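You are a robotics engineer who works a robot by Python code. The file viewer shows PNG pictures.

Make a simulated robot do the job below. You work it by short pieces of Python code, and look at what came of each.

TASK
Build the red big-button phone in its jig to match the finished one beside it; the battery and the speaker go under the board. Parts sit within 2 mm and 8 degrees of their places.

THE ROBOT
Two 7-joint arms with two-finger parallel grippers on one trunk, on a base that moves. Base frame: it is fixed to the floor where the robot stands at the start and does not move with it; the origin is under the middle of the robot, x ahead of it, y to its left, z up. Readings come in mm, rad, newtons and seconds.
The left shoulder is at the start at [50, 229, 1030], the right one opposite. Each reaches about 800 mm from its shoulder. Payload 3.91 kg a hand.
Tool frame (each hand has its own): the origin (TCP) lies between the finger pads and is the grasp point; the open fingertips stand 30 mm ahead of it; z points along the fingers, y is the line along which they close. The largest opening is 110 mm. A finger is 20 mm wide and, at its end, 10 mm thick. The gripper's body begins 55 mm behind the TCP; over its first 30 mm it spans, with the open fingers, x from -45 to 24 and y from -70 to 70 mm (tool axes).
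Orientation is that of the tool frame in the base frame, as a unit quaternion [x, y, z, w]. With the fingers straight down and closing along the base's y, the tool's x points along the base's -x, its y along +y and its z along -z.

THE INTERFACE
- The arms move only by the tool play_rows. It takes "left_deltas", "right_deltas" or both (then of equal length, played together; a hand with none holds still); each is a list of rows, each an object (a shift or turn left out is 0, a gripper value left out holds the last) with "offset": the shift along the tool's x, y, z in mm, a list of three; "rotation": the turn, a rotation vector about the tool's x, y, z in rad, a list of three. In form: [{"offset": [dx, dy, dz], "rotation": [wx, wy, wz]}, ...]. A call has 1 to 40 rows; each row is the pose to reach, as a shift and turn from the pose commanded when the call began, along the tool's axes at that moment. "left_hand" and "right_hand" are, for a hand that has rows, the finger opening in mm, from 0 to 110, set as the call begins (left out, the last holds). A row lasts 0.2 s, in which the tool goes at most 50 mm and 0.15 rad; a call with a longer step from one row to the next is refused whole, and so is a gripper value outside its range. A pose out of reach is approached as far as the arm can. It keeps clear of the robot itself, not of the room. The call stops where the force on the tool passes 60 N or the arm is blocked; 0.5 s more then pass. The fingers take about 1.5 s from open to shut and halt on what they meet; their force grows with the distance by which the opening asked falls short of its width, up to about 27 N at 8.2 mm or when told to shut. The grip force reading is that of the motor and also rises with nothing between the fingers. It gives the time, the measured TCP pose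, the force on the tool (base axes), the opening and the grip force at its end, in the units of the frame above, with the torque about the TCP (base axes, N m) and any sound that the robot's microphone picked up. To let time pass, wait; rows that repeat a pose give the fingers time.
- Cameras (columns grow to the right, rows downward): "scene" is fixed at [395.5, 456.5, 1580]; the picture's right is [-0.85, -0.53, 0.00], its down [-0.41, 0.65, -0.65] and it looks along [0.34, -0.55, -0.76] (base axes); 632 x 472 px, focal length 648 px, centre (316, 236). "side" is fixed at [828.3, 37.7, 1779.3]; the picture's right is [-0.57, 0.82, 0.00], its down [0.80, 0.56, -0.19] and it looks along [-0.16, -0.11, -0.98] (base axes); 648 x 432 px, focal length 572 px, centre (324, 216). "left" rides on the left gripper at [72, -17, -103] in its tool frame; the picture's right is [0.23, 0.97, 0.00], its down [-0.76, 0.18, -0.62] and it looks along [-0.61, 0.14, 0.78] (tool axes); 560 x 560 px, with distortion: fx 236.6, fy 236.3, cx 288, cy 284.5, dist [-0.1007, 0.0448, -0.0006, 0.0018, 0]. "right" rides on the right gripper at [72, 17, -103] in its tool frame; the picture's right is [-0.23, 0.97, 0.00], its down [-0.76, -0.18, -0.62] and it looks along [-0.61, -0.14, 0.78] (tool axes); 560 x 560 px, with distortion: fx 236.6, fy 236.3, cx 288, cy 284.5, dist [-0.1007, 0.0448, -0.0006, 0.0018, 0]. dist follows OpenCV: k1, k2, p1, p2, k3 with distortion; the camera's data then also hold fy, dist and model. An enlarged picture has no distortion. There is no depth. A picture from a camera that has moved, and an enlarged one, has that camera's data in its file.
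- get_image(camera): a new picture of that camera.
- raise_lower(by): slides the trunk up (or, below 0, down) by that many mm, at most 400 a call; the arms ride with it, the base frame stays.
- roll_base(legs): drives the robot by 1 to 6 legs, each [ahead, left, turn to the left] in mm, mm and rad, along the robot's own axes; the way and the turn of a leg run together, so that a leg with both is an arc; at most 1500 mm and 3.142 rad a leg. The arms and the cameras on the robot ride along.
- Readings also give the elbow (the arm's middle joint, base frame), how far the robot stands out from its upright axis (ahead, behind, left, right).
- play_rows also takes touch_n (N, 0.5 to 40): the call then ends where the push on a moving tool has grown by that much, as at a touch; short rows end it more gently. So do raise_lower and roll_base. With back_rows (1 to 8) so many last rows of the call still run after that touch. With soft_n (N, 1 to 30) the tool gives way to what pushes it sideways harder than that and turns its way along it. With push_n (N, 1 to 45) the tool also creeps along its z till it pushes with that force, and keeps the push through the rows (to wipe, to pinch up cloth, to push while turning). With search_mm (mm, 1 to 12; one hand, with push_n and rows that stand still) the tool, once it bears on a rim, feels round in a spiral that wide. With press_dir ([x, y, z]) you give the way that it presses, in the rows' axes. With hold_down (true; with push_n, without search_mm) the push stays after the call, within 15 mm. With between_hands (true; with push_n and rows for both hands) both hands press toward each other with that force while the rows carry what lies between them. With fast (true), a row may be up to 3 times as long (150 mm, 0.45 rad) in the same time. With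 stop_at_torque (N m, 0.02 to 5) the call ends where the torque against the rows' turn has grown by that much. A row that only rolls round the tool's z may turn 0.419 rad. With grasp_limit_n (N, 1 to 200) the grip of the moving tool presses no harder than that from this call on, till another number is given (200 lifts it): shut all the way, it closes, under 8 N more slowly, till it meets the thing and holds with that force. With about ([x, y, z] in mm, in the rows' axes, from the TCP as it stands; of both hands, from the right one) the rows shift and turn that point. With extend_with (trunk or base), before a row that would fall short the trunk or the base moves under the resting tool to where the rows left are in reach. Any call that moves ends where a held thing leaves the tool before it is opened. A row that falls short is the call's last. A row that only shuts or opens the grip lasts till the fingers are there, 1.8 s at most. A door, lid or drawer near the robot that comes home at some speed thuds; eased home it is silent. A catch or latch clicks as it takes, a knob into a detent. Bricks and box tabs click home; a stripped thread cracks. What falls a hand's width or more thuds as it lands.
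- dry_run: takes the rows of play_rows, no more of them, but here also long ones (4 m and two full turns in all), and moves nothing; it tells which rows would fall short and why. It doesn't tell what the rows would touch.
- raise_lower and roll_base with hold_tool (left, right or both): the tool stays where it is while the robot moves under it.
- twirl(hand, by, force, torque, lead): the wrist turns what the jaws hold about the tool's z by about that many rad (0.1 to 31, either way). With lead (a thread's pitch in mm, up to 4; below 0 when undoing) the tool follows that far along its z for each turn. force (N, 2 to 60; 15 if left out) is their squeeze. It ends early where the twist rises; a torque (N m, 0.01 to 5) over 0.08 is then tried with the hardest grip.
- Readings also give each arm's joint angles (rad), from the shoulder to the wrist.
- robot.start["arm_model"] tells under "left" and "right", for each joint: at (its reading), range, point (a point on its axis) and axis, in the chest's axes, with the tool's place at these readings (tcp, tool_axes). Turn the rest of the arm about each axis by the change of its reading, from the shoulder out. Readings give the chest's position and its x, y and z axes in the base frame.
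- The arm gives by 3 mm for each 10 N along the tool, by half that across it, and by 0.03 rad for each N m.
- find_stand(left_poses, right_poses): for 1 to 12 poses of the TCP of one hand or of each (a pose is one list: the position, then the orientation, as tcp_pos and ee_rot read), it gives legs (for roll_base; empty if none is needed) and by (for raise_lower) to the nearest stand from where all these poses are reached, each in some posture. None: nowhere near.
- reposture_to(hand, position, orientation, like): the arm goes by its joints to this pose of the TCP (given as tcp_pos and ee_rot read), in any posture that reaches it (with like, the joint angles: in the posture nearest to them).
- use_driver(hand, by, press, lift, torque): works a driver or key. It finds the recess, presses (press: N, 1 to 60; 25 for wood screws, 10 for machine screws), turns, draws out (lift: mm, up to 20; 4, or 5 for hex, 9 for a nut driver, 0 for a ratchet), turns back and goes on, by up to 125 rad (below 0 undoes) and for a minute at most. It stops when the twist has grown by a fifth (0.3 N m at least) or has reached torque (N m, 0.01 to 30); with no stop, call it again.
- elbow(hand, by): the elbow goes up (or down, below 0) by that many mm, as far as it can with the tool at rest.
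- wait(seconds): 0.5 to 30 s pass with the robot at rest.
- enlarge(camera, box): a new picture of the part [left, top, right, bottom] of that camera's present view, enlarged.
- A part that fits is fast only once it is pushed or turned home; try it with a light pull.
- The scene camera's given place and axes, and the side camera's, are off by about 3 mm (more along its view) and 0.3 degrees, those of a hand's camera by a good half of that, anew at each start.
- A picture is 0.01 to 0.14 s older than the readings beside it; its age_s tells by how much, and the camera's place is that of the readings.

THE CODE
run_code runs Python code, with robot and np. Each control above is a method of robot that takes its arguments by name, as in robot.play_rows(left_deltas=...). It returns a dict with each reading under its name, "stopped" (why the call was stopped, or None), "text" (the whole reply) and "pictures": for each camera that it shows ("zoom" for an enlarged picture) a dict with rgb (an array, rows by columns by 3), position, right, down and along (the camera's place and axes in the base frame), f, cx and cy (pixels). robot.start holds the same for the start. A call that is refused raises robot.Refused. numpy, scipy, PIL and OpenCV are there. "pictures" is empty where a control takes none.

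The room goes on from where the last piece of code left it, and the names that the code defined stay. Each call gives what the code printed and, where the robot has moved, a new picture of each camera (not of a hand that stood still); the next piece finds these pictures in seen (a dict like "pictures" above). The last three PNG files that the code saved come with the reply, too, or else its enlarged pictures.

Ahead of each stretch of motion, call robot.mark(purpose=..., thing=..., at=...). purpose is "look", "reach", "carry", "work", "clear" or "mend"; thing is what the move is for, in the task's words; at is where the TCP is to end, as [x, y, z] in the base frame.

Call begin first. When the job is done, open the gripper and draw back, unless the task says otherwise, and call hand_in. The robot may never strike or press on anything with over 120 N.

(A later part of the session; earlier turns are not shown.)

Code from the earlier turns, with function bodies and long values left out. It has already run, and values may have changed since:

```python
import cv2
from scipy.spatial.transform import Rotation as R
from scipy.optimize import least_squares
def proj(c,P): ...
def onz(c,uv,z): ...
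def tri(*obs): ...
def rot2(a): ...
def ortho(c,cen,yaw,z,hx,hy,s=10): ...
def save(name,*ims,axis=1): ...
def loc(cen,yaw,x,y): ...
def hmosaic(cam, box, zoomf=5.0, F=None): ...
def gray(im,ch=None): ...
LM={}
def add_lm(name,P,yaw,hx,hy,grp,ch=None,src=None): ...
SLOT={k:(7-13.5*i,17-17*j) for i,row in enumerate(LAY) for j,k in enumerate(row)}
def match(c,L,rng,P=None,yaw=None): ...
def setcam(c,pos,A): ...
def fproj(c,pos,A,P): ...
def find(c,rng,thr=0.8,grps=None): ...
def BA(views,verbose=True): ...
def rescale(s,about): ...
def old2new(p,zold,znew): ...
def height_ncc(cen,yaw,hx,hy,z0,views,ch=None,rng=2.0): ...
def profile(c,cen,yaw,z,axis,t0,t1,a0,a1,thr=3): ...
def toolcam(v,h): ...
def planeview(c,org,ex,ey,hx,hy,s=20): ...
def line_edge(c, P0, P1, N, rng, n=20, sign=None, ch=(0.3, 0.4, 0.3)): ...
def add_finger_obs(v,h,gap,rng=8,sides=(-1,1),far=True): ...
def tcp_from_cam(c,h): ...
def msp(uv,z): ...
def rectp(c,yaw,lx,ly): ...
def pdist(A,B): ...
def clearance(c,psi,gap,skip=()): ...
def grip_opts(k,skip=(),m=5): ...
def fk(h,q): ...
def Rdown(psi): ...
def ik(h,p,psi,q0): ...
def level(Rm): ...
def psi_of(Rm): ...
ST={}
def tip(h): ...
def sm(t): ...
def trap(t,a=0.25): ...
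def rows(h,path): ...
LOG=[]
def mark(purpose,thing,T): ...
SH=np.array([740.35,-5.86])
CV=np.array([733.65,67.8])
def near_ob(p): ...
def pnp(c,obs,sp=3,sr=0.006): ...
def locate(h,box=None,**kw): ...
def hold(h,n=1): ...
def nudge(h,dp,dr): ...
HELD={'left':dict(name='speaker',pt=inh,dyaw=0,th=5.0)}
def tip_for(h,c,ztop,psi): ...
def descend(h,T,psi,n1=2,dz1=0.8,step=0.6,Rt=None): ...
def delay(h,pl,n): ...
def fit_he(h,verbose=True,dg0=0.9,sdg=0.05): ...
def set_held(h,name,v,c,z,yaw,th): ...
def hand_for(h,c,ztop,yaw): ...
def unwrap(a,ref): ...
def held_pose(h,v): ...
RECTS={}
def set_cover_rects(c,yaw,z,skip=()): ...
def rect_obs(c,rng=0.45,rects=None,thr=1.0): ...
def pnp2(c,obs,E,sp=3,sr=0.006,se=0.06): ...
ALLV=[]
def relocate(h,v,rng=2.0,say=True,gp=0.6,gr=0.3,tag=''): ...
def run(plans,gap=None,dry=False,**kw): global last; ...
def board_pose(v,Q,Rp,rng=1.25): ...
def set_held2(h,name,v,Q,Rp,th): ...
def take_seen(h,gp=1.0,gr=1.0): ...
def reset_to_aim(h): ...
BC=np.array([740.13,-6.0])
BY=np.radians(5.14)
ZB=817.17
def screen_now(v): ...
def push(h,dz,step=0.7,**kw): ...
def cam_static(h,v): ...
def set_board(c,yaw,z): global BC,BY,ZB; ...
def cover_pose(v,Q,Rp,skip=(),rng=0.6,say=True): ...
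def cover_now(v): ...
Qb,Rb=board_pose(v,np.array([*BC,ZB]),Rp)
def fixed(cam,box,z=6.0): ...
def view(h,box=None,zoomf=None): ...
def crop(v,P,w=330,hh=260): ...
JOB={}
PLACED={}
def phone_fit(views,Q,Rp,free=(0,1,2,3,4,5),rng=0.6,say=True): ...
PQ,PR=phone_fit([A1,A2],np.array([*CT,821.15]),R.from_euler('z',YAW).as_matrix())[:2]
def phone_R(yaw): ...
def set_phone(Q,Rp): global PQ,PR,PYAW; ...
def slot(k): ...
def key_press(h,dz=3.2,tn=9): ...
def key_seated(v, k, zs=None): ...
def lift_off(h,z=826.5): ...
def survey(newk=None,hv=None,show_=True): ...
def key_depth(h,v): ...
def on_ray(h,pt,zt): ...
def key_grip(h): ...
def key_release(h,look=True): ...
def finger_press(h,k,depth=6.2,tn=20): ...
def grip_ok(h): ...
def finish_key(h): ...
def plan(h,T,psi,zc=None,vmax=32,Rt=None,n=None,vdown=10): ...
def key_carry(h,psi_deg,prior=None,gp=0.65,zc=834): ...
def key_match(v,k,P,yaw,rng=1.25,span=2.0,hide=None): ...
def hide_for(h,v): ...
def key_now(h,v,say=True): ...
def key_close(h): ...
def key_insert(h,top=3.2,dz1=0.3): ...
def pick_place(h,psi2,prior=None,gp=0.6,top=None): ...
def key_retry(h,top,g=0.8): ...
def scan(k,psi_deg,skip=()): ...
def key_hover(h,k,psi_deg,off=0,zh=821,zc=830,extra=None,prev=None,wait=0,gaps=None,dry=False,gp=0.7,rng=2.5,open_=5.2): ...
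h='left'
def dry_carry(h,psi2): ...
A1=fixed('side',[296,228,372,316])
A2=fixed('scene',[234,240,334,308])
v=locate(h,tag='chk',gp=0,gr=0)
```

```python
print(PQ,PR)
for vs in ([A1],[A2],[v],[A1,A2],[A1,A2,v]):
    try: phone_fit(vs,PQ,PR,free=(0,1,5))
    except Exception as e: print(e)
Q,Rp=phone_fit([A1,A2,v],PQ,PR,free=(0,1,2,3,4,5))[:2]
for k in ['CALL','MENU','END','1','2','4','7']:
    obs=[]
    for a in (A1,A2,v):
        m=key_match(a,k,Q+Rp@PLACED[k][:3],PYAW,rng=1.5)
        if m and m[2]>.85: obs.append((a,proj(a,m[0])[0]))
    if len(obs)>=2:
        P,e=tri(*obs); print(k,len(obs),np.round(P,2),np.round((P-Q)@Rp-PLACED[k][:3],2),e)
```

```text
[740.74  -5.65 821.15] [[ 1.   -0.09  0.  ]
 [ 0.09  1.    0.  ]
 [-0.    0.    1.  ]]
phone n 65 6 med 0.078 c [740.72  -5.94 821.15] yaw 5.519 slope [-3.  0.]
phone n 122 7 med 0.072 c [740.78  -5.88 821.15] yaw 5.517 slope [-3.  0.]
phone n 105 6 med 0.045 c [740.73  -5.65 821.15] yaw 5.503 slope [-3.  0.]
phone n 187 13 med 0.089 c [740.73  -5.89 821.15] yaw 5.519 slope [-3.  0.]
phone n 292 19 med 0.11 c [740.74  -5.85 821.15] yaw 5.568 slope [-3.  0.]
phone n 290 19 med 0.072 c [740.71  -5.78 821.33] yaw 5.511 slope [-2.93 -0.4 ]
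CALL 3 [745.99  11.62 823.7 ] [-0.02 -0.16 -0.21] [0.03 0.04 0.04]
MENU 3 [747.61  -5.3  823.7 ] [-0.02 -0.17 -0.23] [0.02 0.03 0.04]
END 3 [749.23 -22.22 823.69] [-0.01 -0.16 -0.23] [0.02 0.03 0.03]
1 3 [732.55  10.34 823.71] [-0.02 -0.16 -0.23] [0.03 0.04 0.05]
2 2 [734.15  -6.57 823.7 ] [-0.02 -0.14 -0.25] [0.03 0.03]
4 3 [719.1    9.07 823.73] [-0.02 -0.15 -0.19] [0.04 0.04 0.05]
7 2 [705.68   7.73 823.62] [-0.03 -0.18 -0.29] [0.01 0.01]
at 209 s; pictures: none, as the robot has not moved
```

```python
def pad_px(a,P,r=4.2):
    I=ortho(a,P,PYAW,P[2],r,r,12).astype(float)
    g=I[...,0]; n=g.shape[0]; yy,xx=np.mgrid[:n,:n]; 
    gs=cv2.GaussianBlur(g,(0,0),1.2)
    c=np.array([(n-1)/2,(n-1)/2]); rad=2.4*12
    for it in range(3):
        pts=[]
        for t in np.linspace(0,2*np.pi,48,endpoint=False):
            rr=np.arange(rad-10,rad+10,.25); X=c[0]+rr*np.cos(t); Y=c[1]+rr*np.sin(t)
            pr=cv2.remap(gs.astype(np.float32),X[None].astype(np.float32),Y[None].astype(np.float32),cv2.INTER_LINEAR)[0]; d=-np.gradient(pr); i=d.argmax(); pts.append((X[i],Y[i]))
        pts=np.array(pts); s=least_squares(lambda x:np.hypot(pts[:,0]-x[0],pts[:,1]-x[1])-x[2],[*c,rad],loss='cauchy',f_scale=.5); c=s.x[:2]; rad=s.x[2]
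    W=np.array([*loc(P,PYAW,((n-1)/2-c[1])/12,((n-1)/2-c[0])/12),P[2]])
    return proj(a,W)[0],rad/12,np.median(abs(s.fun))
Q,Rp=phone_fit([A1,A2],PQ,PR,free=(0,1,5))[:2]
for k in ['3','6','5','8','0','*']:
    P=Q+Rp@[*SLOT[k],-3.8]; o=[]
    for nm,a in (('side',A1),('scene',A2),('hand',v)):
        px,rad,e=pad_px(a,P)
        if e<.5 and 2<rad<3: o.append((a,px)); print(k,nm,round(rad,2),round(e,2),(onz(a,px,P[2])-P)@Rp)
    if len(o)>1: X,e=tri(*o); print('   ',k,X,(X-Q)@Rp-[*SLOT[k],0],e)
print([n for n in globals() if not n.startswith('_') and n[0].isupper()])
```

```text
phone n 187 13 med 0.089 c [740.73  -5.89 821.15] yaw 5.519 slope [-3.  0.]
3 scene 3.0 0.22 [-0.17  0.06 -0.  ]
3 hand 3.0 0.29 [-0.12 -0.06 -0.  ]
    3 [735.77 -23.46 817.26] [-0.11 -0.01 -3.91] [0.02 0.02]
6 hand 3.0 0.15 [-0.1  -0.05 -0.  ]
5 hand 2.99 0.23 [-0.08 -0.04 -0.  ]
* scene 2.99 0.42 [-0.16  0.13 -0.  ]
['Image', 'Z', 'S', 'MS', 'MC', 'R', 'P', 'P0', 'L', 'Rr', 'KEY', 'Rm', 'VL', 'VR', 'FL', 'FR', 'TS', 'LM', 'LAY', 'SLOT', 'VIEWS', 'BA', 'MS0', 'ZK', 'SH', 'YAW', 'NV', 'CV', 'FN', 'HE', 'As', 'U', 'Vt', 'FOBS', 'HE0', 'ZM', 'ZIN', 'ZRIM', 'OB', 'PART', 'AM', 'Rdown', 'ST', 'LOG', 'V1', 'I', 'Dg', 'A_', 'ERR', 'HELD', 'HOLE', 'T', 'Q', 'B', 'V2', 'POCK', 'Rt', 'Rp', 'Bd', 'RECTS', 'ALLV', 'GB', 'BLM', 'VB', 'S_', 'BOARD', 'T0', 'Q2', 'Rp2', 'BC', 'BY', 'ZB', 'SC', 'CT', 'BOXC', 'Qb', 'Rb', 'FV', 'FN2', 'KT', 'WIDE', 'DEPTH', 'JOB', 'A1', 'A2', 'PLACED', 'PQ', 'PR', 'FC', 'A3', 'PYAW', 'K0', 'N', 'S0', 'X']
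at 209 s; pictures: none, as the robot has not moved
```

```python
print(ZB,BC,BY,Qb,np.round(Rb,4))
for k in ['3','6','5','8','0','*']:
    P=Q+Rp@[*SLOT[k],-3.9]; o=[]
    for nm,a in (('side',A1),('scene',A2),('hand',v)):
        px,rad,e=pad_px(a,P)
        if e<.7 and 2.8<rad<3.2: o.append((a,px))
    if len(o)>1: X,e=tri(*o); print('   ',k,len(o),X,(X-Q)@Rp-[*SLOT[k],0],e)
r=key_hover(h,'3',84,off=3,dry=True)
```

```text
817.2 [740.13  -5.69] 0.09075712110370514 [739.91  -5.67 816.97] [[ 1.   -0.09 -0.  ]
 [ 0.09  1.    0.  ]
 [ 0.   -0.    1.  ]]
    3 2 [735.77 -23.46 817.27] [-0.11 -0.   -3.9 ] [0.02 0.02]
    6 2 [722.34 -24.73 817.27] [-0.11  0.02 -3.94] [0.02 0.02]
    5 2 [720.72  -7.81 817.29] [-0.09  0.01 -3.92] [0.02 0.02]
3 psi 83.9 clear (4.0, 'blkA')
every row is in reach
at 209 s; pictures: scene, side
```

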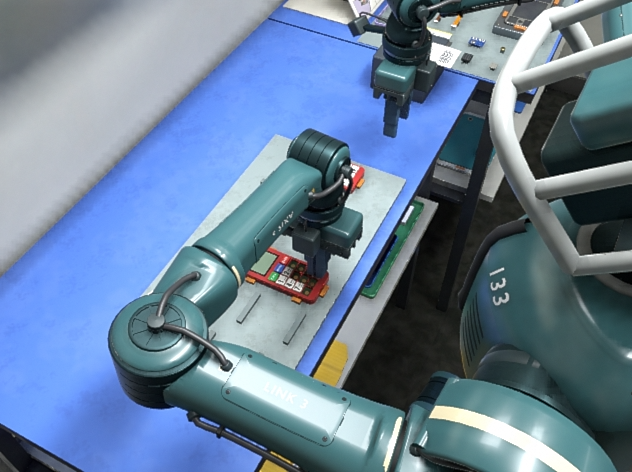

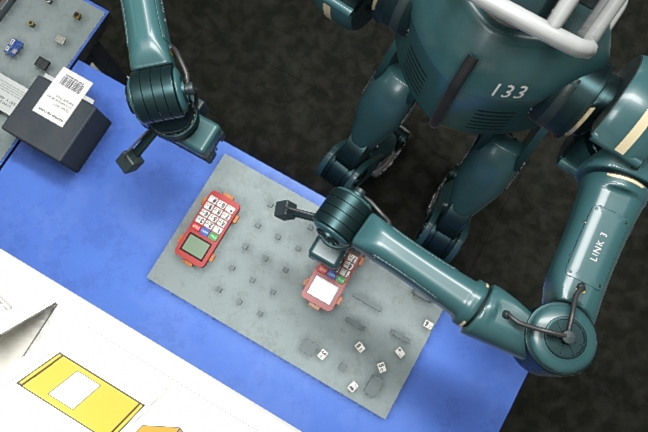

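```python
S0=Q+Rp@[*SLOT['#'],0]
def overlay(a,ctr,hw,hh,sc):
    px=proj(a,ctr)[0]; x0,y0=int(px[0]-hw),int(px[1]-hh); I=a['rgb'][y0:y0+2*hh,x0:x0+2*hw].astype(float)
    I=np.clip((I/255)**0.6*300,0,255).astype(np.uint8); I=cv2.resize(I,None,fx=sc,fy=sc,interpolation=cv2.INTER_CUBIC); J=I.copy()
    for dz,col in ((0,(255,255,0)),(2.6,(0,255,0)),(3.7,(0,200,255))):
        pts=np.array([[*loc(S0,PYAW,a_*5.75,b_*7.5),S0[2]+dz] for a_,b_ in((1,1),(1,-1),(-1,-1),(-1,1))])
        q=(proj(a,pts)-[x0,y0]+.5)*sc-.5; cv2.polylines(J,[np.round(q*16).astype(np.int32)],True,col,1,cv2.LINE_AA,4)
    return I,J
S0v=S0+[0,0.24,0]
I1,J1=overlay(A2,S0+[0,0,2],60,50,5)
S0=S0v; I2,J2=overlay(v,S0+[0,0,2],70,62,4)
save('a.png',I1,J1); save('b.png',I2,J2)
```

```text
at 209 s; pictures: a.png, b.png
```

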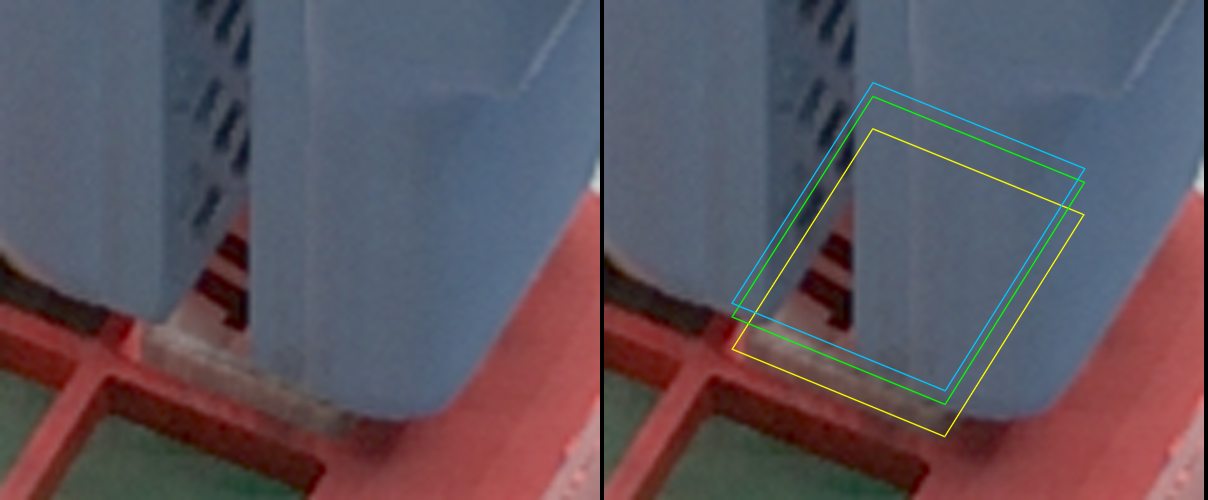

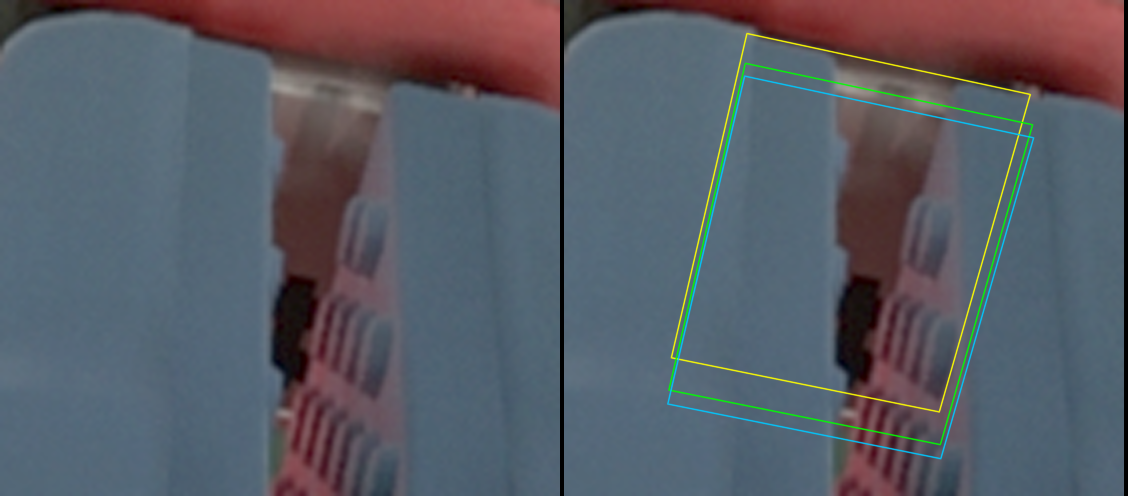

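```python
set_phone(Q,Rp)
v=locate(h,tag='chk',gp=0.7,gr=0.3)
S0=slot('#'); T=S0+[0,0,0.75]; T0=tip(h); Rm=Rdown(JOB[h]['psi2']); print(T0,T)
mark('work','key # (light pull check)',T)
path=[(np.array([T[0],T[1],T0[2]]),Rm)]*2+[(np.array([T[0],T[1],z]),Rm) for z in np.linspace(T0[2],T[2],5)[1:]]
r=run({h:(path,ST[h]['psi'])},gap={h:17},touch_n=3)
v=locate(h,tag='down',gp=0.6,gr=0.3); m=key_match(v,'#',S0+[0,0,2.6],PYAW,rng=1.25); print('key if home: off',(m[0]-S0)[:2]@rot2(PYAW),np.degrees(m[1]-PYAW),m[2],'tip over cover',v['tip'][2]-S0[2])
save('a.png',crop(v,tip(h),420,330))
```

```text
left seen: n=52/7/106 med=0.68 tip [696.12 -27.82 826.73] -aim [ 0.6  -0.88  0.23] sd 0.03 rot-aim [ 2.8 -0.  -2.9] | e [ 2.86 -3.03  1.53] [  5.5 -14.9   3.4]
[695.94 -27.58 826.66] [695.58 -27.34 822.04]
left 6 rows; read-aim [0.21 0.16 0.52] F [0.6, 0.1, -0.2] gap 17.5 grip 0.0 j7 0.096
left seen: n=43/6/117 med=0.65 tip [695.29 -26.44 822.39] -aim [-0.29  0.89  0.35] sd 0.03 rot-aim [ 2.6 -0.4 -2.8] | e [ 2.38 -1.92  1.81] [  6.1 -15.3   2.7]
key if home: off [-0.11 -0.29] -0.051072499599386346 0.9543581604957581 tip over cover 1.1005068025656328
at 210 s; pictures: scene, left, side, a.png
```

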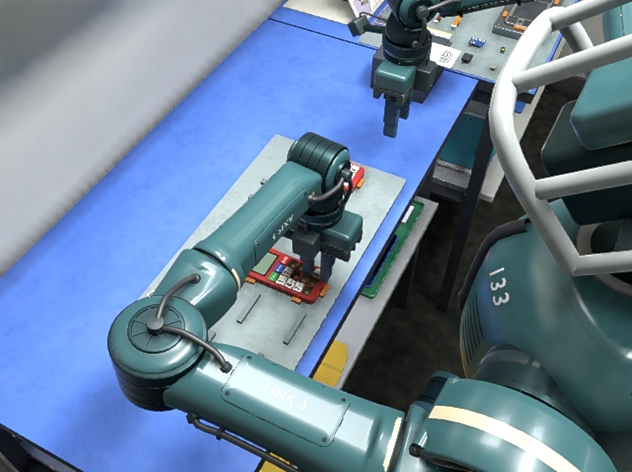

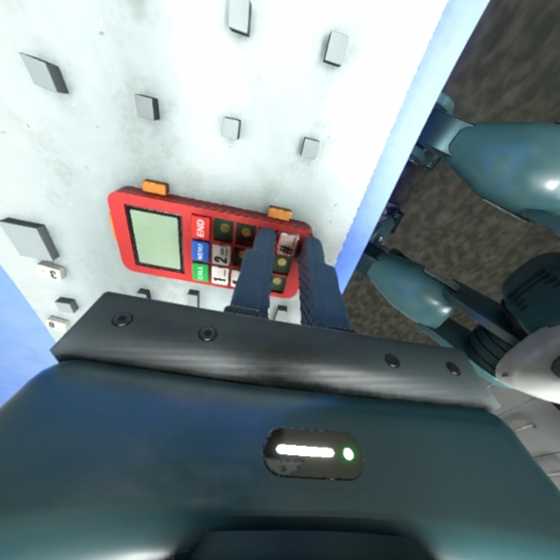

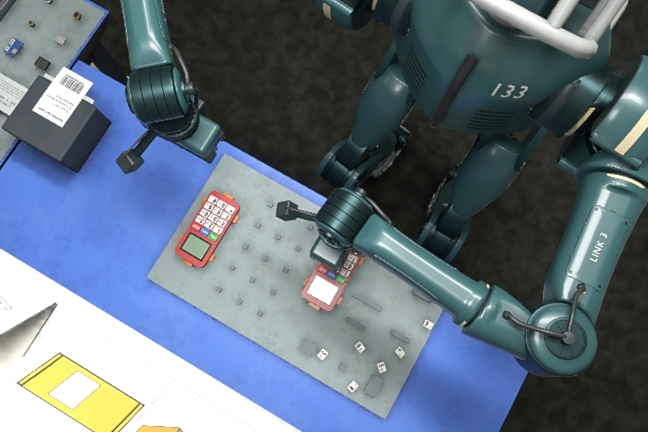

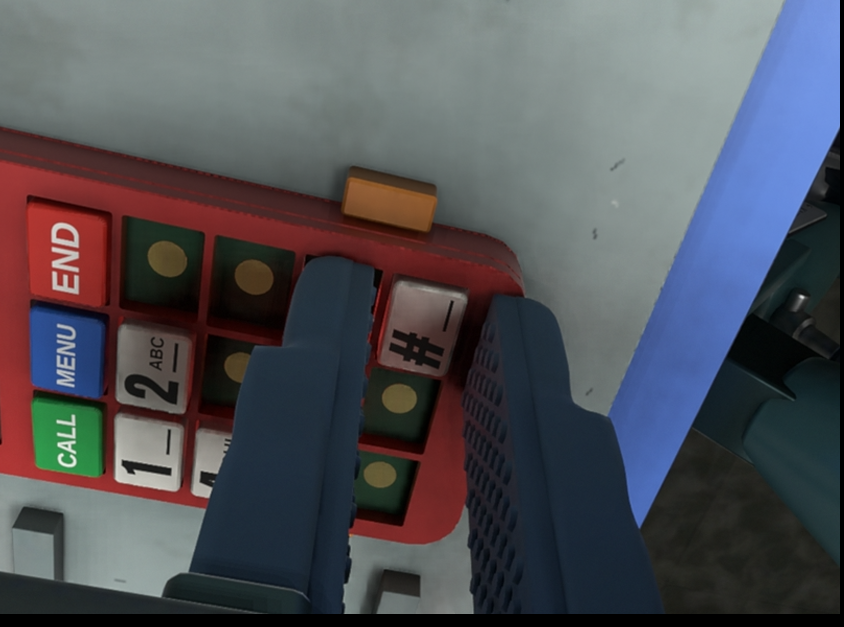

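```python
Kw=m[0].copy(); T=np.array([Kw[0],Kw[1],S0[2]+0.7])
r=run({h:([(T,Rm)],ST[h]['psi'])},gap={h:0},grasp_limit_n=9)
v=locate(h,tag='close',gp=0.3,gr=0.3); p,Rv=v['tool']
m1=key_match(v,'#',Kw,PYAW,rng=1.25,hide=hide_for(h,v)); obs=(m1[0]-p)@Rv; print('key in tool',obs,m1[2],np.degrees(m1[1]-PYAW))
HELD[h]=dict(name='#',pt=obs,Rrel=Rdown(0).T@R.from_euler('z',-JOB[h]['q']*np.pi/2).as_matrix(),th=6.4)
vb=v; Qb0,Rb0=phone_fit([v],PQ,PR,free=(0,1,2,3,4,5))[:2]
r=push(h,2.0,step=0.7)
v=locate(h,tag='pull',gp=0.3,gr=0.2); Qb1,Rb1=phone_fit([v],PQ,PR,free=(0,1,2,3,4,5))[:2]
print('corner rise',(Qb1+Rb1@[*SLOT['#'],0])-(Qb0+Rb0@[*SLOT['#'],0]),'hand rise',v['tip']-vb['tip']); key_now(h,v)
A2=fixed('scene',[284,255,334,305]); save('a.png',crop(vb,tip(h),420,330),crop(v,tip(h),420,330),A2['rgb'])
```

```text
left 1 rows; read-aim [-0.05  0.56 -0.08] F [0.0, -0.2, 0.3] gap 10.8 grip 10.9 j7 0.098
left seen: n=47/6/106 med=1.22 tip [695.38 -27.52 821.61] -aim [-0.12  0.12 -0.38] sd 0.05 rot-aim [ 4.5  1.4 -1.3] | e [ 2.43 -2.27  1.28] [  8.8 -13.6   3.4]
key in tool [-0.23  0.02 27.72] 0.9100889563560486 -0.24109750017804968
phone n 110 5 med 0.036 c [740.66  -5.85 821.09] yaw 5.392 slope [-1.77 -0.03]
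left 3 rows; read-aim [-0.94  0.39 -1.86] F [0.2, -0.1, 0.4] gap 10.7 grip 10.4 j7 0.098
left seen: n=43/1/67 med=1.09 tip [694.97 -26.97 823.41] -aim [-0.49  0.63 -0.47] sd 0.05 rot-aim [ 0.2  3.3 -2.6] | e [ 2.09 -1.63  1.09] [  5.8 -11.3   1.6]
phone n 106 2 med 0.029 c [740.53  -5.6  821.66] yaw 5.016 slope [-7.88 -9.67]
corner rise [-0.26  0.55  1.02] hand rise [-0.41  0.55  1.8 ]
key #: off [-0.57  0.63] top over cover 4.4 yaw -0.52 slip [ 0.01 -0.01] ncc 0.913
at 212 s; pictures: scene, left, side
```

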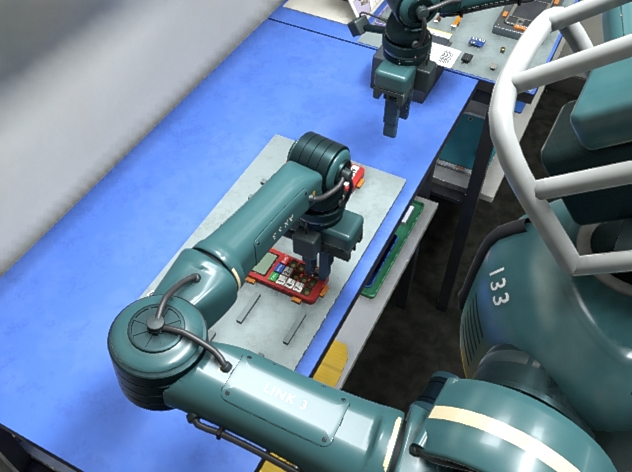

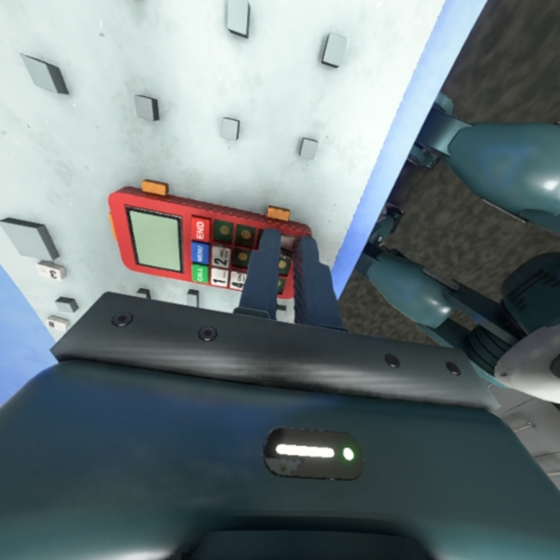

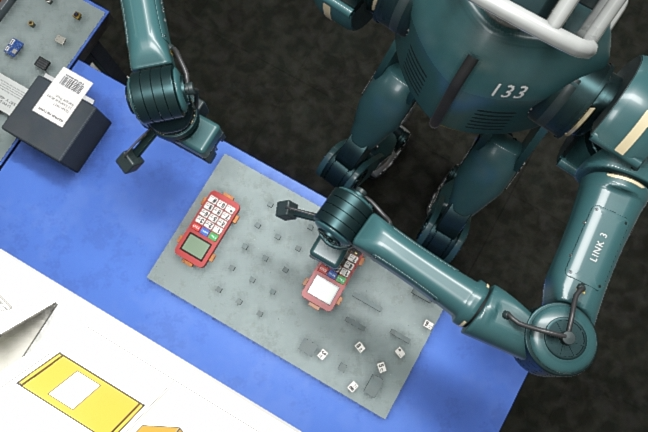

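```python
A2=fixed('scene',[234,240,334,308]); A1=fixed('side',[296,228,372,316])
save('a.png',crop(vb,tip(h),420,330),crop(v,tip(h),420,330)); save('b.png',A1['rgb'],A2['rgb'])
```

```text
at 212 s; pictures: a.png, b.png
```

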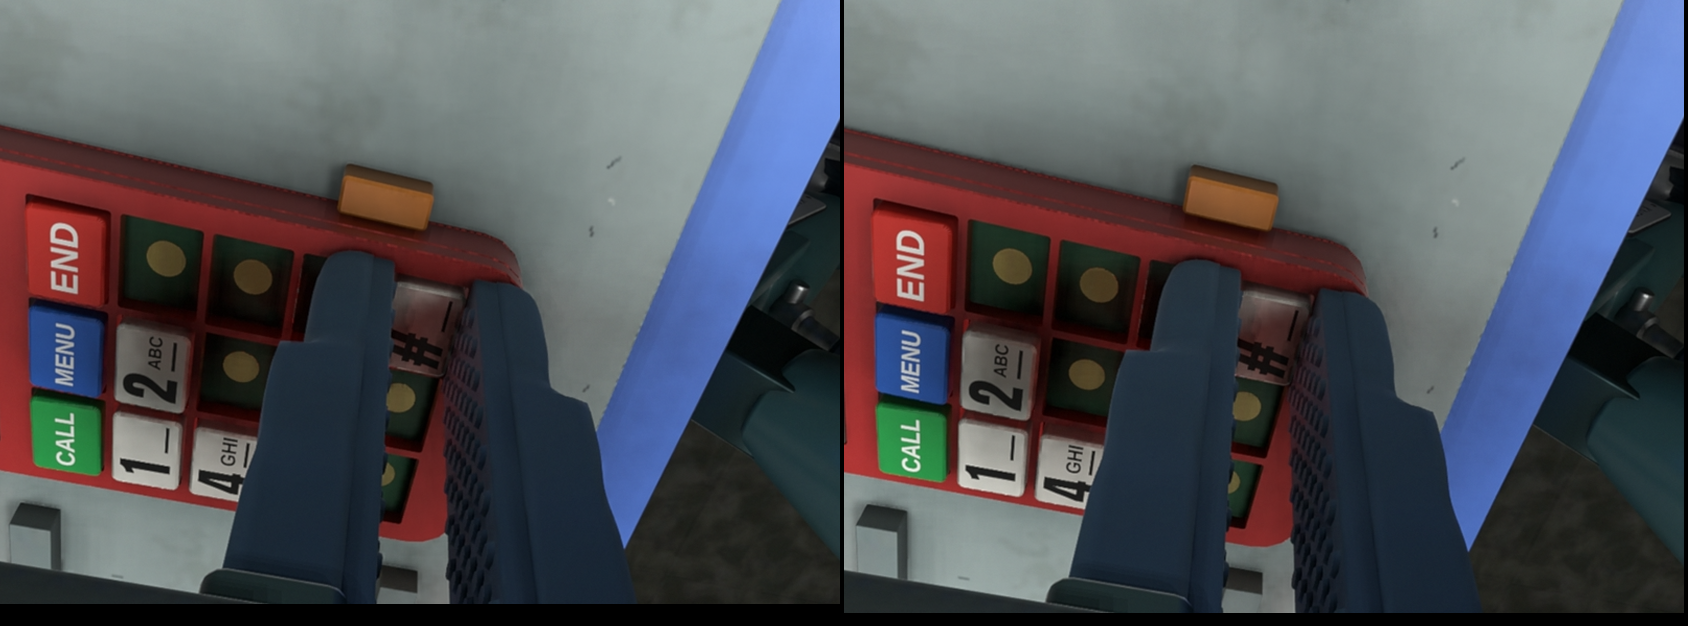

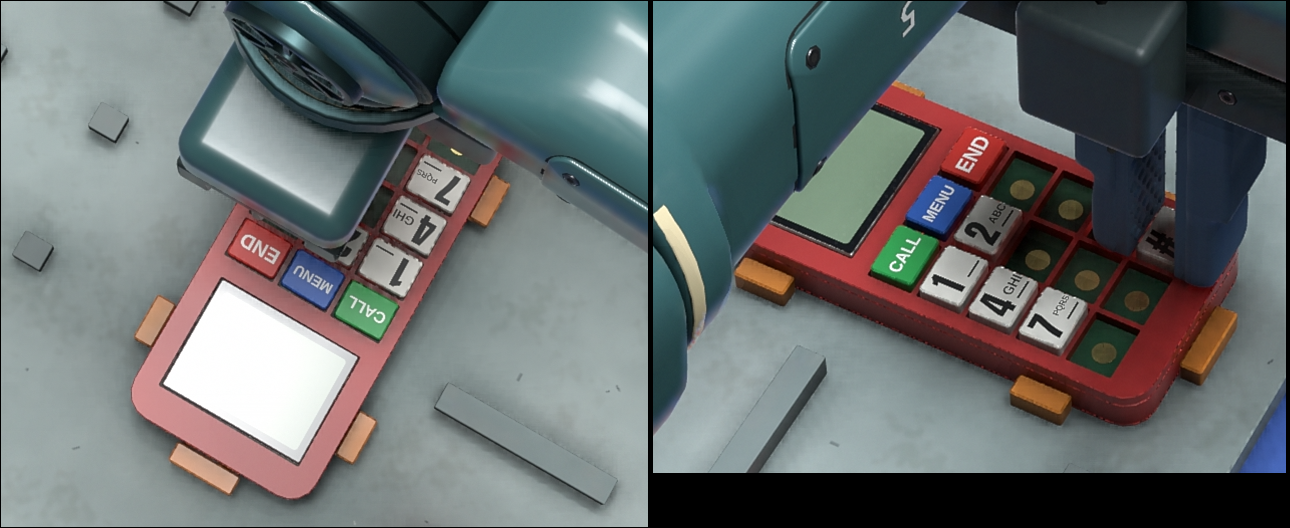

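```python
def mat_only(h,v):
    savedR=dict(RECTS); RECTS.clear(); offs=[k for k in LM if k.startswith('p') and LM[k].get('on',True)]
    for k in offs: LM[k]['on']=False
    try:
        o=find(v,1.5,0.87); s=pnp(v,o); o=find(v,0.625,0.84); s=pnp(v,o)
        p,Rm=tcp_from_cam(v,h); v['tool']=(p,Rm); v['tip']=p+30*Rm[:,2]; print('mat only n',len(o),'med',round(np.median(np.abs(s.fun[:-6])),2),'tip',v['tip'])
    finally:
        RECTS.update(savedR)
        for k in offs: LM[k]['on']=True
    return v
out=[]
for w_ in (vb,v):
    mat_only(h,w_); Qx,Rx=phone_fit([w_],PQ,PR,rng=1.2)[:2]; Qx,Rx=phone_fit([w_],Qx,Rx)[:2]
    K,yw,_=held_pose(h,w_); mm=key_match(w_,'#',K,yw,rng=1.0,hide=hide_for(h,w_))
    print(' key in phone frame',(mm[0]-Qx)@Rx-[*SLOT['#'],0],'slip',mm[0]-K,'corner',Qx+Rx@[*SLOT['#'],0]); out.append((Qx,Rx))
    for k in ['3','6','5']:
        P=Qx+Rx@[*SLOT[k],-3.9]; px,rad,e=pad_px(w_,P); print('   pad',k,round(rad,2),round(e,2),(onz(w_,px,P[2])-P)@Rx)
Qx,Rx=phone_fit([A1,A2,v],*out[1])[:2]; K,yw,_=held_pose(h,v)
print('all views: key in phone frame',(K-Qx)@Rx-[*SLOT['#'],0],'corner',Qx+Rx@[*SLOT['#'],0])
Qx2,Rx2=phone_fit([A1,A2],Qx,Rx)[:2]; print('fixed only corner',Qx2+Rx2@[*SLOT['#'],0])
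```

```text
mat only n 42 med 0.46 tip [695.08 -27.46 821.67]
phone n 110 5 med 0.041 c [740.38  -5.83 821.19] yaw 5.333 slope [ 0.32 -3.49]
phone n 110 5 med 0.038 c [740.38  -5.83 821.19] yaw 5.333 slope [ 0.31 -3.48]
 key in phone frame [-0.13 -0.12  2.72] slip [ 0.   -0.01  0.  ] corner [695.16 -27.13 821.23]
   pad 3 3.0 0.21 [-0.14 -0.02 -0.  ]
   pad 6 3.0 0.22 [-0.14 -0.    0.  ]
   pad 5 3.02 0.22 [-0.13  0.02  0.  ]
mat only n 44 med 0.56 tip [694.64 -26.85 823.13]
phone n 110 4 med 0.031 c [740.19  -5.44 821.66] yaw 5.012 slope [ -3.89 -11.2 ]
phone n 110 5 med 0.031 c [740.19  -5.44 821.67] yaw 5.011 slope [ -3.95 -11.17]
 key in phone frame [-0.27 -0.17  3.37] slip [ 0.01 -0.02  0.  ] corner [694.86 -26.48 822.04]
   pad 3 3.01 0.22 [-0.13  0.42  0.  ]
   pad 6 3.02 0.28 [-0.2  0.4  0. ]
   pad 5 3.01 0.26 [-0.21  0.53  0.01]
phone n 290 18 med 0.069 c [740.22  -5.47 821.74] yaw 5.024 slope [-5.79 -7.6 ]
all views: key in phone frame [-0.33 -0.1   3.27] corner [694.9  -26.52 822.14]
phone n 181 13 med 0.06 c [740.22  -5.44 821.9 ] yaw 5.06 slope [-1.91 -2.56]
fixed only corner [694.9  -26.51 822.03]
at 212 s; pictures: none, as the robot has not moved
```

```python
def cover_fit(views,Q,Rp,**kw):
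    """edges of the cover only"""
    global match
    m0=match; match=lambda *a,**k: None
    try: return phone_fit(views,Q,Rp,**kw)
    finally: match=m0
Qc0,Rc0=cover_fit([vb],*out[0])[:2]; Qc1,Rc1=cover_fit([v],*out[1])[:2]
for w_,(Qx,Rx) in ((vb,(Qc0,Rc0)),(v,(Qc1,Rc1))):
    for k in ['CALL','MENU','END','1','2','4']:
        P=Qx+Rx@[*SLOT[k],2.6]; mm=key_match(w_,k,P,np.arctan2(Rx[1,0],Rx[0,0]),rng=1.25)
        if mm: print('  ',k,np.round((mm[0]-P)@Rx,2)[:2],round(mm[2],2),end=';')
    print()
Qc,Rc_=cover_fit([A1,A2,v],Qc1,Rc1)[:2]
for k in ['CALL','MENU','END','1','2','4','7']:
    obs=[]
    for a in (A1,A2,v):
        mm=key_match(a,k,Qc+Rc_@[*SLOT[k],3],np.arctan2(Rc_[1,0],Rc_[0,0]),rng=1.5)
        if mm and mm[2]>.85: obs.append((a,proj(a,mm[0])[0]))
    if len(obs)>=2:
        P,e=tri(*obs); print(k,len(obs),np.round(P,2),np.round((P-Qc)@Rc_-[*SLOT[k],0],2),e)
def wall(w_,Qx,Rx,side=-1,y=28.9,sc=10):
    xs=np.arange(55,-62,-1/sc); zs=np.arange(3,-16,-1/sc); X,Zz=np.meshgrid(xs,zs)
    P=Qx+np.stack([X,np.full_like(X,side*y),Zz],-1).reshape(-1,3)@Rx.T; px=proj(w_,P).astype(np.float32).reshape(*X.shape,2)
    I=cv2.remap(w_['rgb'],px[...,0],px[...,1],cv2.INTER_CUBIC); return np.clip((I/255.)**.6*280,0,255).astype(np.uint8)
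print(SH,CV if not isinstance(CV,dict) else {k:CV[k] for k in list(CV)[:8]})
save('a.png',wall(vb,Qc0,Rc0),wall(v,Qc1,Rc1),wall(A2,Qc,Rc_,1),axis=0)
print(len(ALLV),[ (a.get('cam'),np.round(a['position'])) for a in ALLV][:40])
```

```text
phone n 110 0 med 0.035 c [740.41  -5.85 821.25] yaw 5.355 slope [-1.11 -3.02]
phone n 110 0 med 0.026 c [740.19  -5.43 821.64] yaw 4.998 slope [ -3.69 -10.96]
   CALL [-0.16 -0.08] 0.99;   MENU [-0.18 -0.11] 0.98;   END [-0.21 -0.13] 0.98;   1 [-0.15 -0.07] 0.98;   2 [-0.18 -0.12] 0.97;   4 [-0.1  -0.05] 0.86;
   CALL [-0.07  0.62] 0.99;   MENU [-0.06  0.49] 0.98;   END [-0.04  0.38] 0.98;   1 [-0.16  0.59] 0.98;   2 [-0.16  0.47] 0.97;   4 [-0.2   0.58] 0.88;
phone n 290 0 med 0.059 c [740.23  -5.48 821.72] yaw 5.029 slope [-5.66 -8.33]
CALL 3 [745.43  12.13 824.78] [-0.28  0.06  3.24] [0.01 0.02 0.03]
MENU 3 [746.93  -4.81 824.94] [-0.28  0.05  3.26] [0.01 0.02 0.03]
END 3 [748.44 -21.74 825.09] [-0.26  0.06  3.26] [0.01 0.02 0.02]
1 3 [731.96  10.94 824.81] [-0.31  0.05  3.2 ] [0.01 0.03 0.03]
2 2 [733.48  -6.01 824.98] [-0.29  0.03  3.22] [0.03 0.03]
4 3 [718.55   9.74 824.87] [-0.27  0.04  3.17] [0.02 0.01 0.01]
7 2 [705.1    8.55 824.92] [-0.27  0.03  3.15] [0.01 0.01]
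[740.35  -5.86] [733.65  67.8 ]
0 []
at 212 s; pictures: a.png
```

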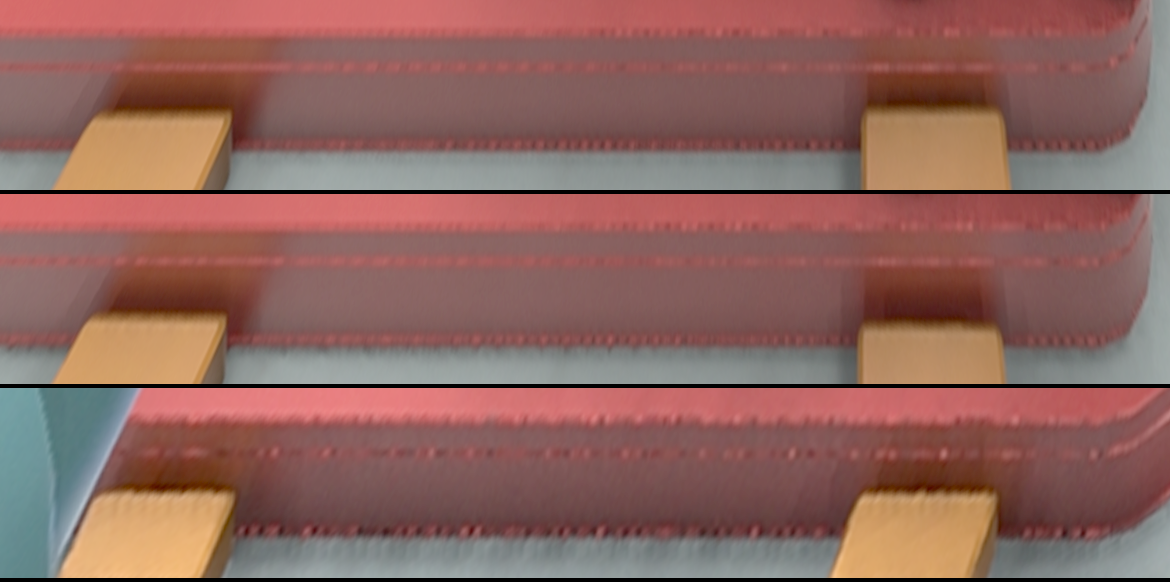

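```python
for i,r in enumerate(LOG):
    if i<60 or i>100:
        hh='right' if 10<i<92 else 'left'
        if hh+'_force' in r:
            print(i,r.get('clock'),hh,r[hh+'_tcp_pos'],'F',r[hh+'_force'],'T',r[hh+'_torque'],'gap',r[hh+'_finger_gap'],(r['stopped'] or '')[:40],[l for l in r['text'].split('\n') if 'heard' in l])
```

```text
0 4.7 left [721.2, 123.1, 852.9] F [-0.2, -0.5, 0.0] T [0.01, 0.0, 0.03] gap 24.4  []
1 6.0 left [722.3, 122.0, 840.7] F [-0.6, -0.3, -1.0] T [-0.01, -0.02, -0.02] gap 24.4  []
2 6.8 left [722.4, 122.1, 840.5] F [0.2, -0.1, 0.0] T [0.0, 0.0, 0.01] gap 18.9  []
3 9.6 left [777.1, -1.1, 849.0] F [0.2, 0.3, -0.3] T [0.01, 0.01, 0.0] gap 18.9  []
4 12.3 left [776.3, -0.6, 843.9] F [0.0, -0.5, -0.1] T [0.01, 0.02, -0.05] gap 18.9 stopped in row 10 (left hand): the force []
5 12.6 left [776.3, -0.6, 843.9] F [-0.7, 0.0, 0.1] T [-0.01, 0.0, 0.0] gap 24.2  []
6 16.7 left [745.2, 267.1, 909.2] F [0.0, 0.4, -0.9] T [0.02, -0.04, -0.01] gap 24.2  []
7 18.0 left [745.2, 267.1, 909.2] F [-0.4, 0.2, -0.3] T [-0.01, -0.03, 0.03] gap 24.2  []
8 19.0 left [745.2, 267.1, 909.1] F [0.3, -0.1, -0.6] T [-0.01, 0.02, 0.02] gap 24.2  []
9 24.1 left [745.2, 267.1, 909.1] F [0.6, 0.4, 0.3] T [0.02, 0.01, 0.01] gap 24.2  []
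10 24.9 left [745.2, 267.1, 909.2] F [-0.6, 0.2, 0.0] T [-0.01, -0.01, 0.01] gap 24.2  []
11 27.6 right [718.1, -7.3, 844.5] F [0.0, 0.3, -0.4] T [0.01, 0.03, -0.01] gap 52.7 stopped in row 10 (right hand): the forc []
12 27.9 right [718.1, -7.3, 844.5] F [0.9, 0.8, 0.0] T [-0.03, 0.02, -0.01] gap 55.4  []
13 31.1 right [869.9, -112.1, 851.0] F [-0.4, 0.2, -0.7] T [0.01, 0.03, 0.02] gap 55.4  []
14 32.4 right [869.3, -111.8, 846.3] F [0.2, 0.4, 0.3] T [0.0, 0.01, 0.01] gap 58.8  []
15 33.2 right [869.8, -111.4, 846.2] F [0.9, 0.2, -0.2] T [0.04, -0.03, 0.03] gap 52.7  []
16 36.6 right [748.4, -2.3, 849.5] F [1.1, -0.3, -0.2] T [0.02, 0.02, 0.02] gap 52.6  []
17 37.6 right [747.9, -3.0, 848.1] F [-0.8, 0.0, -0.3] T [0.01, -0.01, -0.02] gap 52.6  []
18 38.6 right [747.3, -3.2, 846.3] F [-0.1, 0.5, 0.0] T [-0.01, 0.01, -0.04] gap 52.6  []
19 39.2 right [747.2, -3.2, 846.2] F [0.5, 0.4, -0.6] T [0.0, 0.0, 0.03] gap 57.5  []
20 40.0 right [744.5, -4.5, 850.6] F [-0.4, 0.3, 1.1] T [0.0, 0.02, 0.01] gap 57.5  []
21 45.8 right [741.3, -5.1, 845.8] F [-0.8, -0.8, 10.4] T [-0.05, 0.07, 0.01] gap 25.8  ['heard: snap']
22 46.6 right [742.2, -3.8, 852.9] F [0.7, 1.2, 0.3] T [-0.01, 0.01, 0.01] gap 25.8  []
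23 49.7 right [771.9, -73.5, 855.0] F [-0.4, 0.1, -0.3] T [0.02, 0.02, -0.03] gap 49.9  []
24 50.7 right [771.2, -73.5, 846.6] F [-0.1, 0.1, 0.2] T [-0.02, -0.02, 0.02] gap 49.9  []
25 51.9 right [770.7, -75.1, 845.6] F [-0.5, 0.0, -0.8] T [-0.01, 0.04, 0.04] gap 43.8  []
26 55.1 right [776.2, -1.1, 850.8] F [-0.1, 0.4, 0.1] T [0.02, 0.02, 0.01] gap 43.5  []
27 56.7 right [778.0, -1.8, 849.3] F [0.0, -1.2, 1.3] T [-0.02, 0.0, 0.02] gap 43.5  []
28 58.2 right [777.7, -2.0, 846.9] F [-0.1, -0.5, 6.3] T [-0.05, 0.0, 0.0] gap 43.5  ['heard: snap']
29 59.3 right [777.0, -2.4, 848.8] F [0.8, -0.3, -0.4] T [-0.01, -0.02, -0.01] gap 43.5  []
30 59.9 right [777.0, -2.4, 849.0] F [-0.1, -1.1, -0.3] T [0.0, 0.02, 0.01] gap 50.7  []
31 61.9 right [735.6, 70.0, 855.2] F [0.3, -0.2, 0.0] T [-0.02, -0.03, 0.01] gap 64.6  []
32 63.0 right [735.3, 68.9, 846.7] F [0.5, 0.2, 0.5] T [0.02, 0.0, 0.0] gap 64.6  []
33 63.8 right [734.9, 68.6, 846.8] F [0.0, 0.5, 1.4] T [0.02, 0.05, 0.04] gap 57.3  []
34 66.3 right [739.8, -3.4, 852.3] F [-0.2, -0.1, 0.4] T [-0.01, 0.0, 0.02] gap 57.2  []
35 69.1 right [742.3, -4.0, 850.3] F [0.4, -0.4, 0.4] T [0.01, -0.05, 0.02] gap 57.2 stopped in row 11 (right hand): the forc []
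36 70.8 right [741.0, -3.4, 848.5] F [-0.3, -0.9, 7.8] T [-0.1, 0.04, -0.02] gap 57.3  ['heard: snap']
37 72.1 right [741.5, -4.2, 848.2] F [-0.4, 0.6, -0.9] T [-0.02, -0.02, -0.02] gap 57.2  []
38 72.9 right [740.8, -4.6, 848.6] F [0.3, 0.3, -0.3] T [0.01, 0.01, -0.02] gap 65.5  []
39 76.0 right [686.8, -194.7, 850.4] F [-0.2, 0.4, 0.1] T [-0.02, -0.04, 0.01] gap 20.3  []
40 77.1 right [688.3, -194.1, 842.3] F [0.6, -0.8, 0.2] T [-0.01, 0.03, 0.0] gap 20.3  []
41 78.1 right [688.4, -194.1, 842.2] F [1.0, 0.2, -0.9] T [-0.02, -0.05, -0.01] gap 14.5  []
42 81.3 right [751.1, -18.2, 856.8] F [0.1, 0.4, 0.2] T [-0.03, 0.02, 0.0] gap 14.5  []
43 83.7 right [749.7, -19.5, 852.8] F [0.2, 0.8, 0.9] T [-0.02, -0.02, 0.01] gap 14.5  []
44 84.9 right [749.6, -21.1, 851.0] F [0.0, -0.3, 6.4] T [-0.05, 0.03, -0.04] gap 14.6  []
45 85.5 right [749.4, -21.2, 849.7] F [-1.0, 0.4, 7.4] T [-0.03, 0.0, -0.01] gap 14.6  []
46 86.6 right [750.7, -21.3, 855.5] F [0.0, 0.5, 0.3] T [0.02, 0.03, -0.02] gap 19.7  []
47 89.6 right [749.0, -20.1, 852.1] F [-0.3, -3.1, 10.8] T [-0.11, 0.03, 0.03] gap 1.7  ['heard: snap']
48 90.3 right [750.6, -20.8, 854.5] F [-0.4, 0.9, -0.7] T [0.04, -0.01, 0.02] gap 2.0  []
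49 93.6 right [907.7, -204.1, 850.8] F [-0.1, -0.8, 0.0] T [0.01, -0.02, 0.02] gap 19.8  []
50 94.9 right [906.9, -202.6, 842.9] F [-0.2, -0.8, 0.0] T [-0.01, -0.02, -0.04] gap 19.8  []
51 95.6 right [906.7, -203.5, 842.3] F [0.8, 0.0, -1.2] T [0.02, 0.01, -0.01] gap 14.8  []
52 99.7 right [745.5, 13.5, 857.5] F [-0.1, 1.0, 0.0] T [0.01, -0.04, 0.02] gap 14.7  []
53 102.3 right [747.9, 13.6, 851.1] F [-0.2, 0.3, 0.4] T [0.01, 0.06, 0.01] gap 14.7  []
54 103.4 right [747.6, 15.1, 855.6] F [-0.1, 0.8, -0.2] T [0.04, -0.07, 0.0] gap 19.5  []
55 106.2 right [747.7, 13.9, 851.6] F [-1.1, -1.3, 10.0] T [-0.04, 0.04, -0.03] gap 3.7  []
56 106.9 right [747.1, 13.2, 852.6] F [-1.1, -2.1, 13.5] T [-0.09, 0.06, 0.02] gap 3.7  ['heard: snap']
57 107.8 right [747.0, 12.3, 856.9] F [0.7, -0.4, -0.3] T [0.03, 0.01, 0.03] gap 3.4  []
58 111.4 right [892.0, -239.0, 855.9] F [-0.2, 0.5, 0.7] T [0.0, 0.01, 0.0] gap 20.4  []
59 112.6 right [892.9, -237.6, 843.4] F [0.6, 0.9, -0.2] T [-0.02, 0.02, 0.0] gap 20.4  []
101 197.0 left [837.6, 48.9, 850.7] F [0.1, 1.1, -0.2] T [-0.01, -0.04, 0.01] gap 16.7  []
102 198.1 left [836.7, 49.5, 841.1] F [-0.4, -0.7, 0.6] T [0.0, 0.0, -0.02] gap 16.7  []
103 199.1 left [836.8, 49.1, 841.2] F [0.5, -0.4, 0.0] T [0.01, 0.0, 0.0] gap 10.6  []
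104 203.1 left [697.7, -26.2, 855.7] F [-0.2, -0.7, -0.3] T [-0.02, 0.01, 0.01] gap 10.6  []
105 204.5 left [696.9, -24.0, 852.7] F [0.2, 0.4, 1.0] T [-0.01, 0.02, 0.01] gap 10.6  []
106 205.5 left [696.2, -23.5, 856.9] F [0.1, -0.1, -0.2] T [0.01, 0.03, 0.02] gap 16.1  []
107 207.9 left [697.3, -25.2, 851.7] F [-1.4, 2.8, 9.2] T [0.07, 0.02, 0.03] gap 3.1  ['heard: snap, pop']
108 208.7 left [696.3, -25.3, 855.2] F [0.1, 0.2, 0.2] T [0.0, 0.01, 0.01] gap 3.1  []
109 210.3 left [696.5, -24.7, 851.2] F [0.6, 0.1, -0.2] T [0.02, 0.01, 0.01] gap 17.5  []
110 211.1 left [696.3, -24.8, 850.6] F [0.0, -0.2, 0.3] T [-0.01, 0.0, 0.04] gap 10.8  []
111 212.1 left [695.4, -24.8, 850.8] F [0.2, -0.1, 0.4] T [-0.02, 0.0, -0.04] gap 10.7  []
at 212 s; pictures: none, as the robot has not moved
```

```python
T0=tip(h); Rm=ST[h]['R'].copy(); S0=slot('#')
mark('clear','key #',[T0[0],T0[1],827])
Tl=np.array([T0[0]+0.4,T0[1]-0.4,T0[2]-1.2])
r=run({h:([((T0+Tl)/2,Rm),(Tl,Rm)],ST[h]['psi'])})
r=run({h:([(Tl,Rm),(Tl,Rm),(Tl+[0,0,2],Rm),(Tl+[0,0,5],Rm)],ST[h]['psi'])},gap={h:17})
def heights(views=None,keys=None):
    A1=fixed('side',[296,228,372,316]); A2=fixed('scene',[234,240,334,308]); vs=[A1,A2]+(views or [])
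    Qc,Rc_=cover_fit([A1,A2],PQ,PR,free=(0,1,5),rng=1.0)[:2]; Qc,Rc_=cover_fit([A1,A2],Qc,Rc_,free=(0,1,5))[:2]
    for k in keys or PLACED:
        obs=[]
        for a in vs:
            mm=key_match(a,k,Qc+Rc_@[*SLOT[k],2.8],np.arctan2(Rc_[1,0],Rc_[0,0]),rng=1.5)
            if mm and mm[2]>.88: obs.append((a,proj(a,mm[0])[0]))
        if len(obs)>=2:
            P,e=tri(*obs); print('  ',k,len(obs),np.round(P,2),np.round((P-Qc)@Rc_-[*SLOT[k],0],2),e)
    return A1,A2,Qc,Rc_
A1,A2,Qc,Rc_=heights(); set_phone(Qc,Rc_)
v=locate(h,tag='up',gp=0.5,gr=0.3); save('a.png',A1['rgb'],A2['rgb'],crop(v,tip(h)))
```

```text
left 2 rows; read-aim [ 0.04 -0.93  0.2 ] F [-0.3, 0.5, 0.2] gap 10.7 grip 11.1 j7 0.096
left 4 rows; read-aim [ 0.94 -0.53  0.2 ] F [-0.2, -0.1, 0.2] gap 16.7 grip 0.1 j7 0.094
phone n 192 0 med 0.08 c [740.64  -6.09 821.15] yaw 5.415 slope [-3.  0.]
phone n 192 0 med 0.079 c [740.64  -6.09 821.15] yaw 5.417 slope [-3.  0.]
   END 2 [748.93 -22.22 824.56] [-0.28  0.16  3.43] [0. 0.]
   CALL 2 [745.65  11.6  824.55] [-0.36  0.14  3.42] [0.01 0.01]
   4 2 [718.75   9.01 824.56] [-0.38  0.1   3.35] [0.01 0.01]
   7 2 [705.34   7.69 824.55] [-0.36  0.05  3.3 ] [0.01 0.01]
   MENU 2 [747.28  -5.32 824.55] [-0.33  0.14  3.42] [0. 0.]
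   1 2 [732.18  10.31 824.57] [-0.39  0.13  3.39] [0.01 0.01]
left seen: n=43/1/120 med=0.74 tip [695.55 -28.5  827.3 ] -aim [-0.17 -0.69 -0.24] sd 0.03 rot-aim [ 1.7  0.  -2.3] | e [ 2.19 -2.81  1.17] [  7.4 -13.9   1.5]
at 214 s; pictures: scene, left, side, a.png
```

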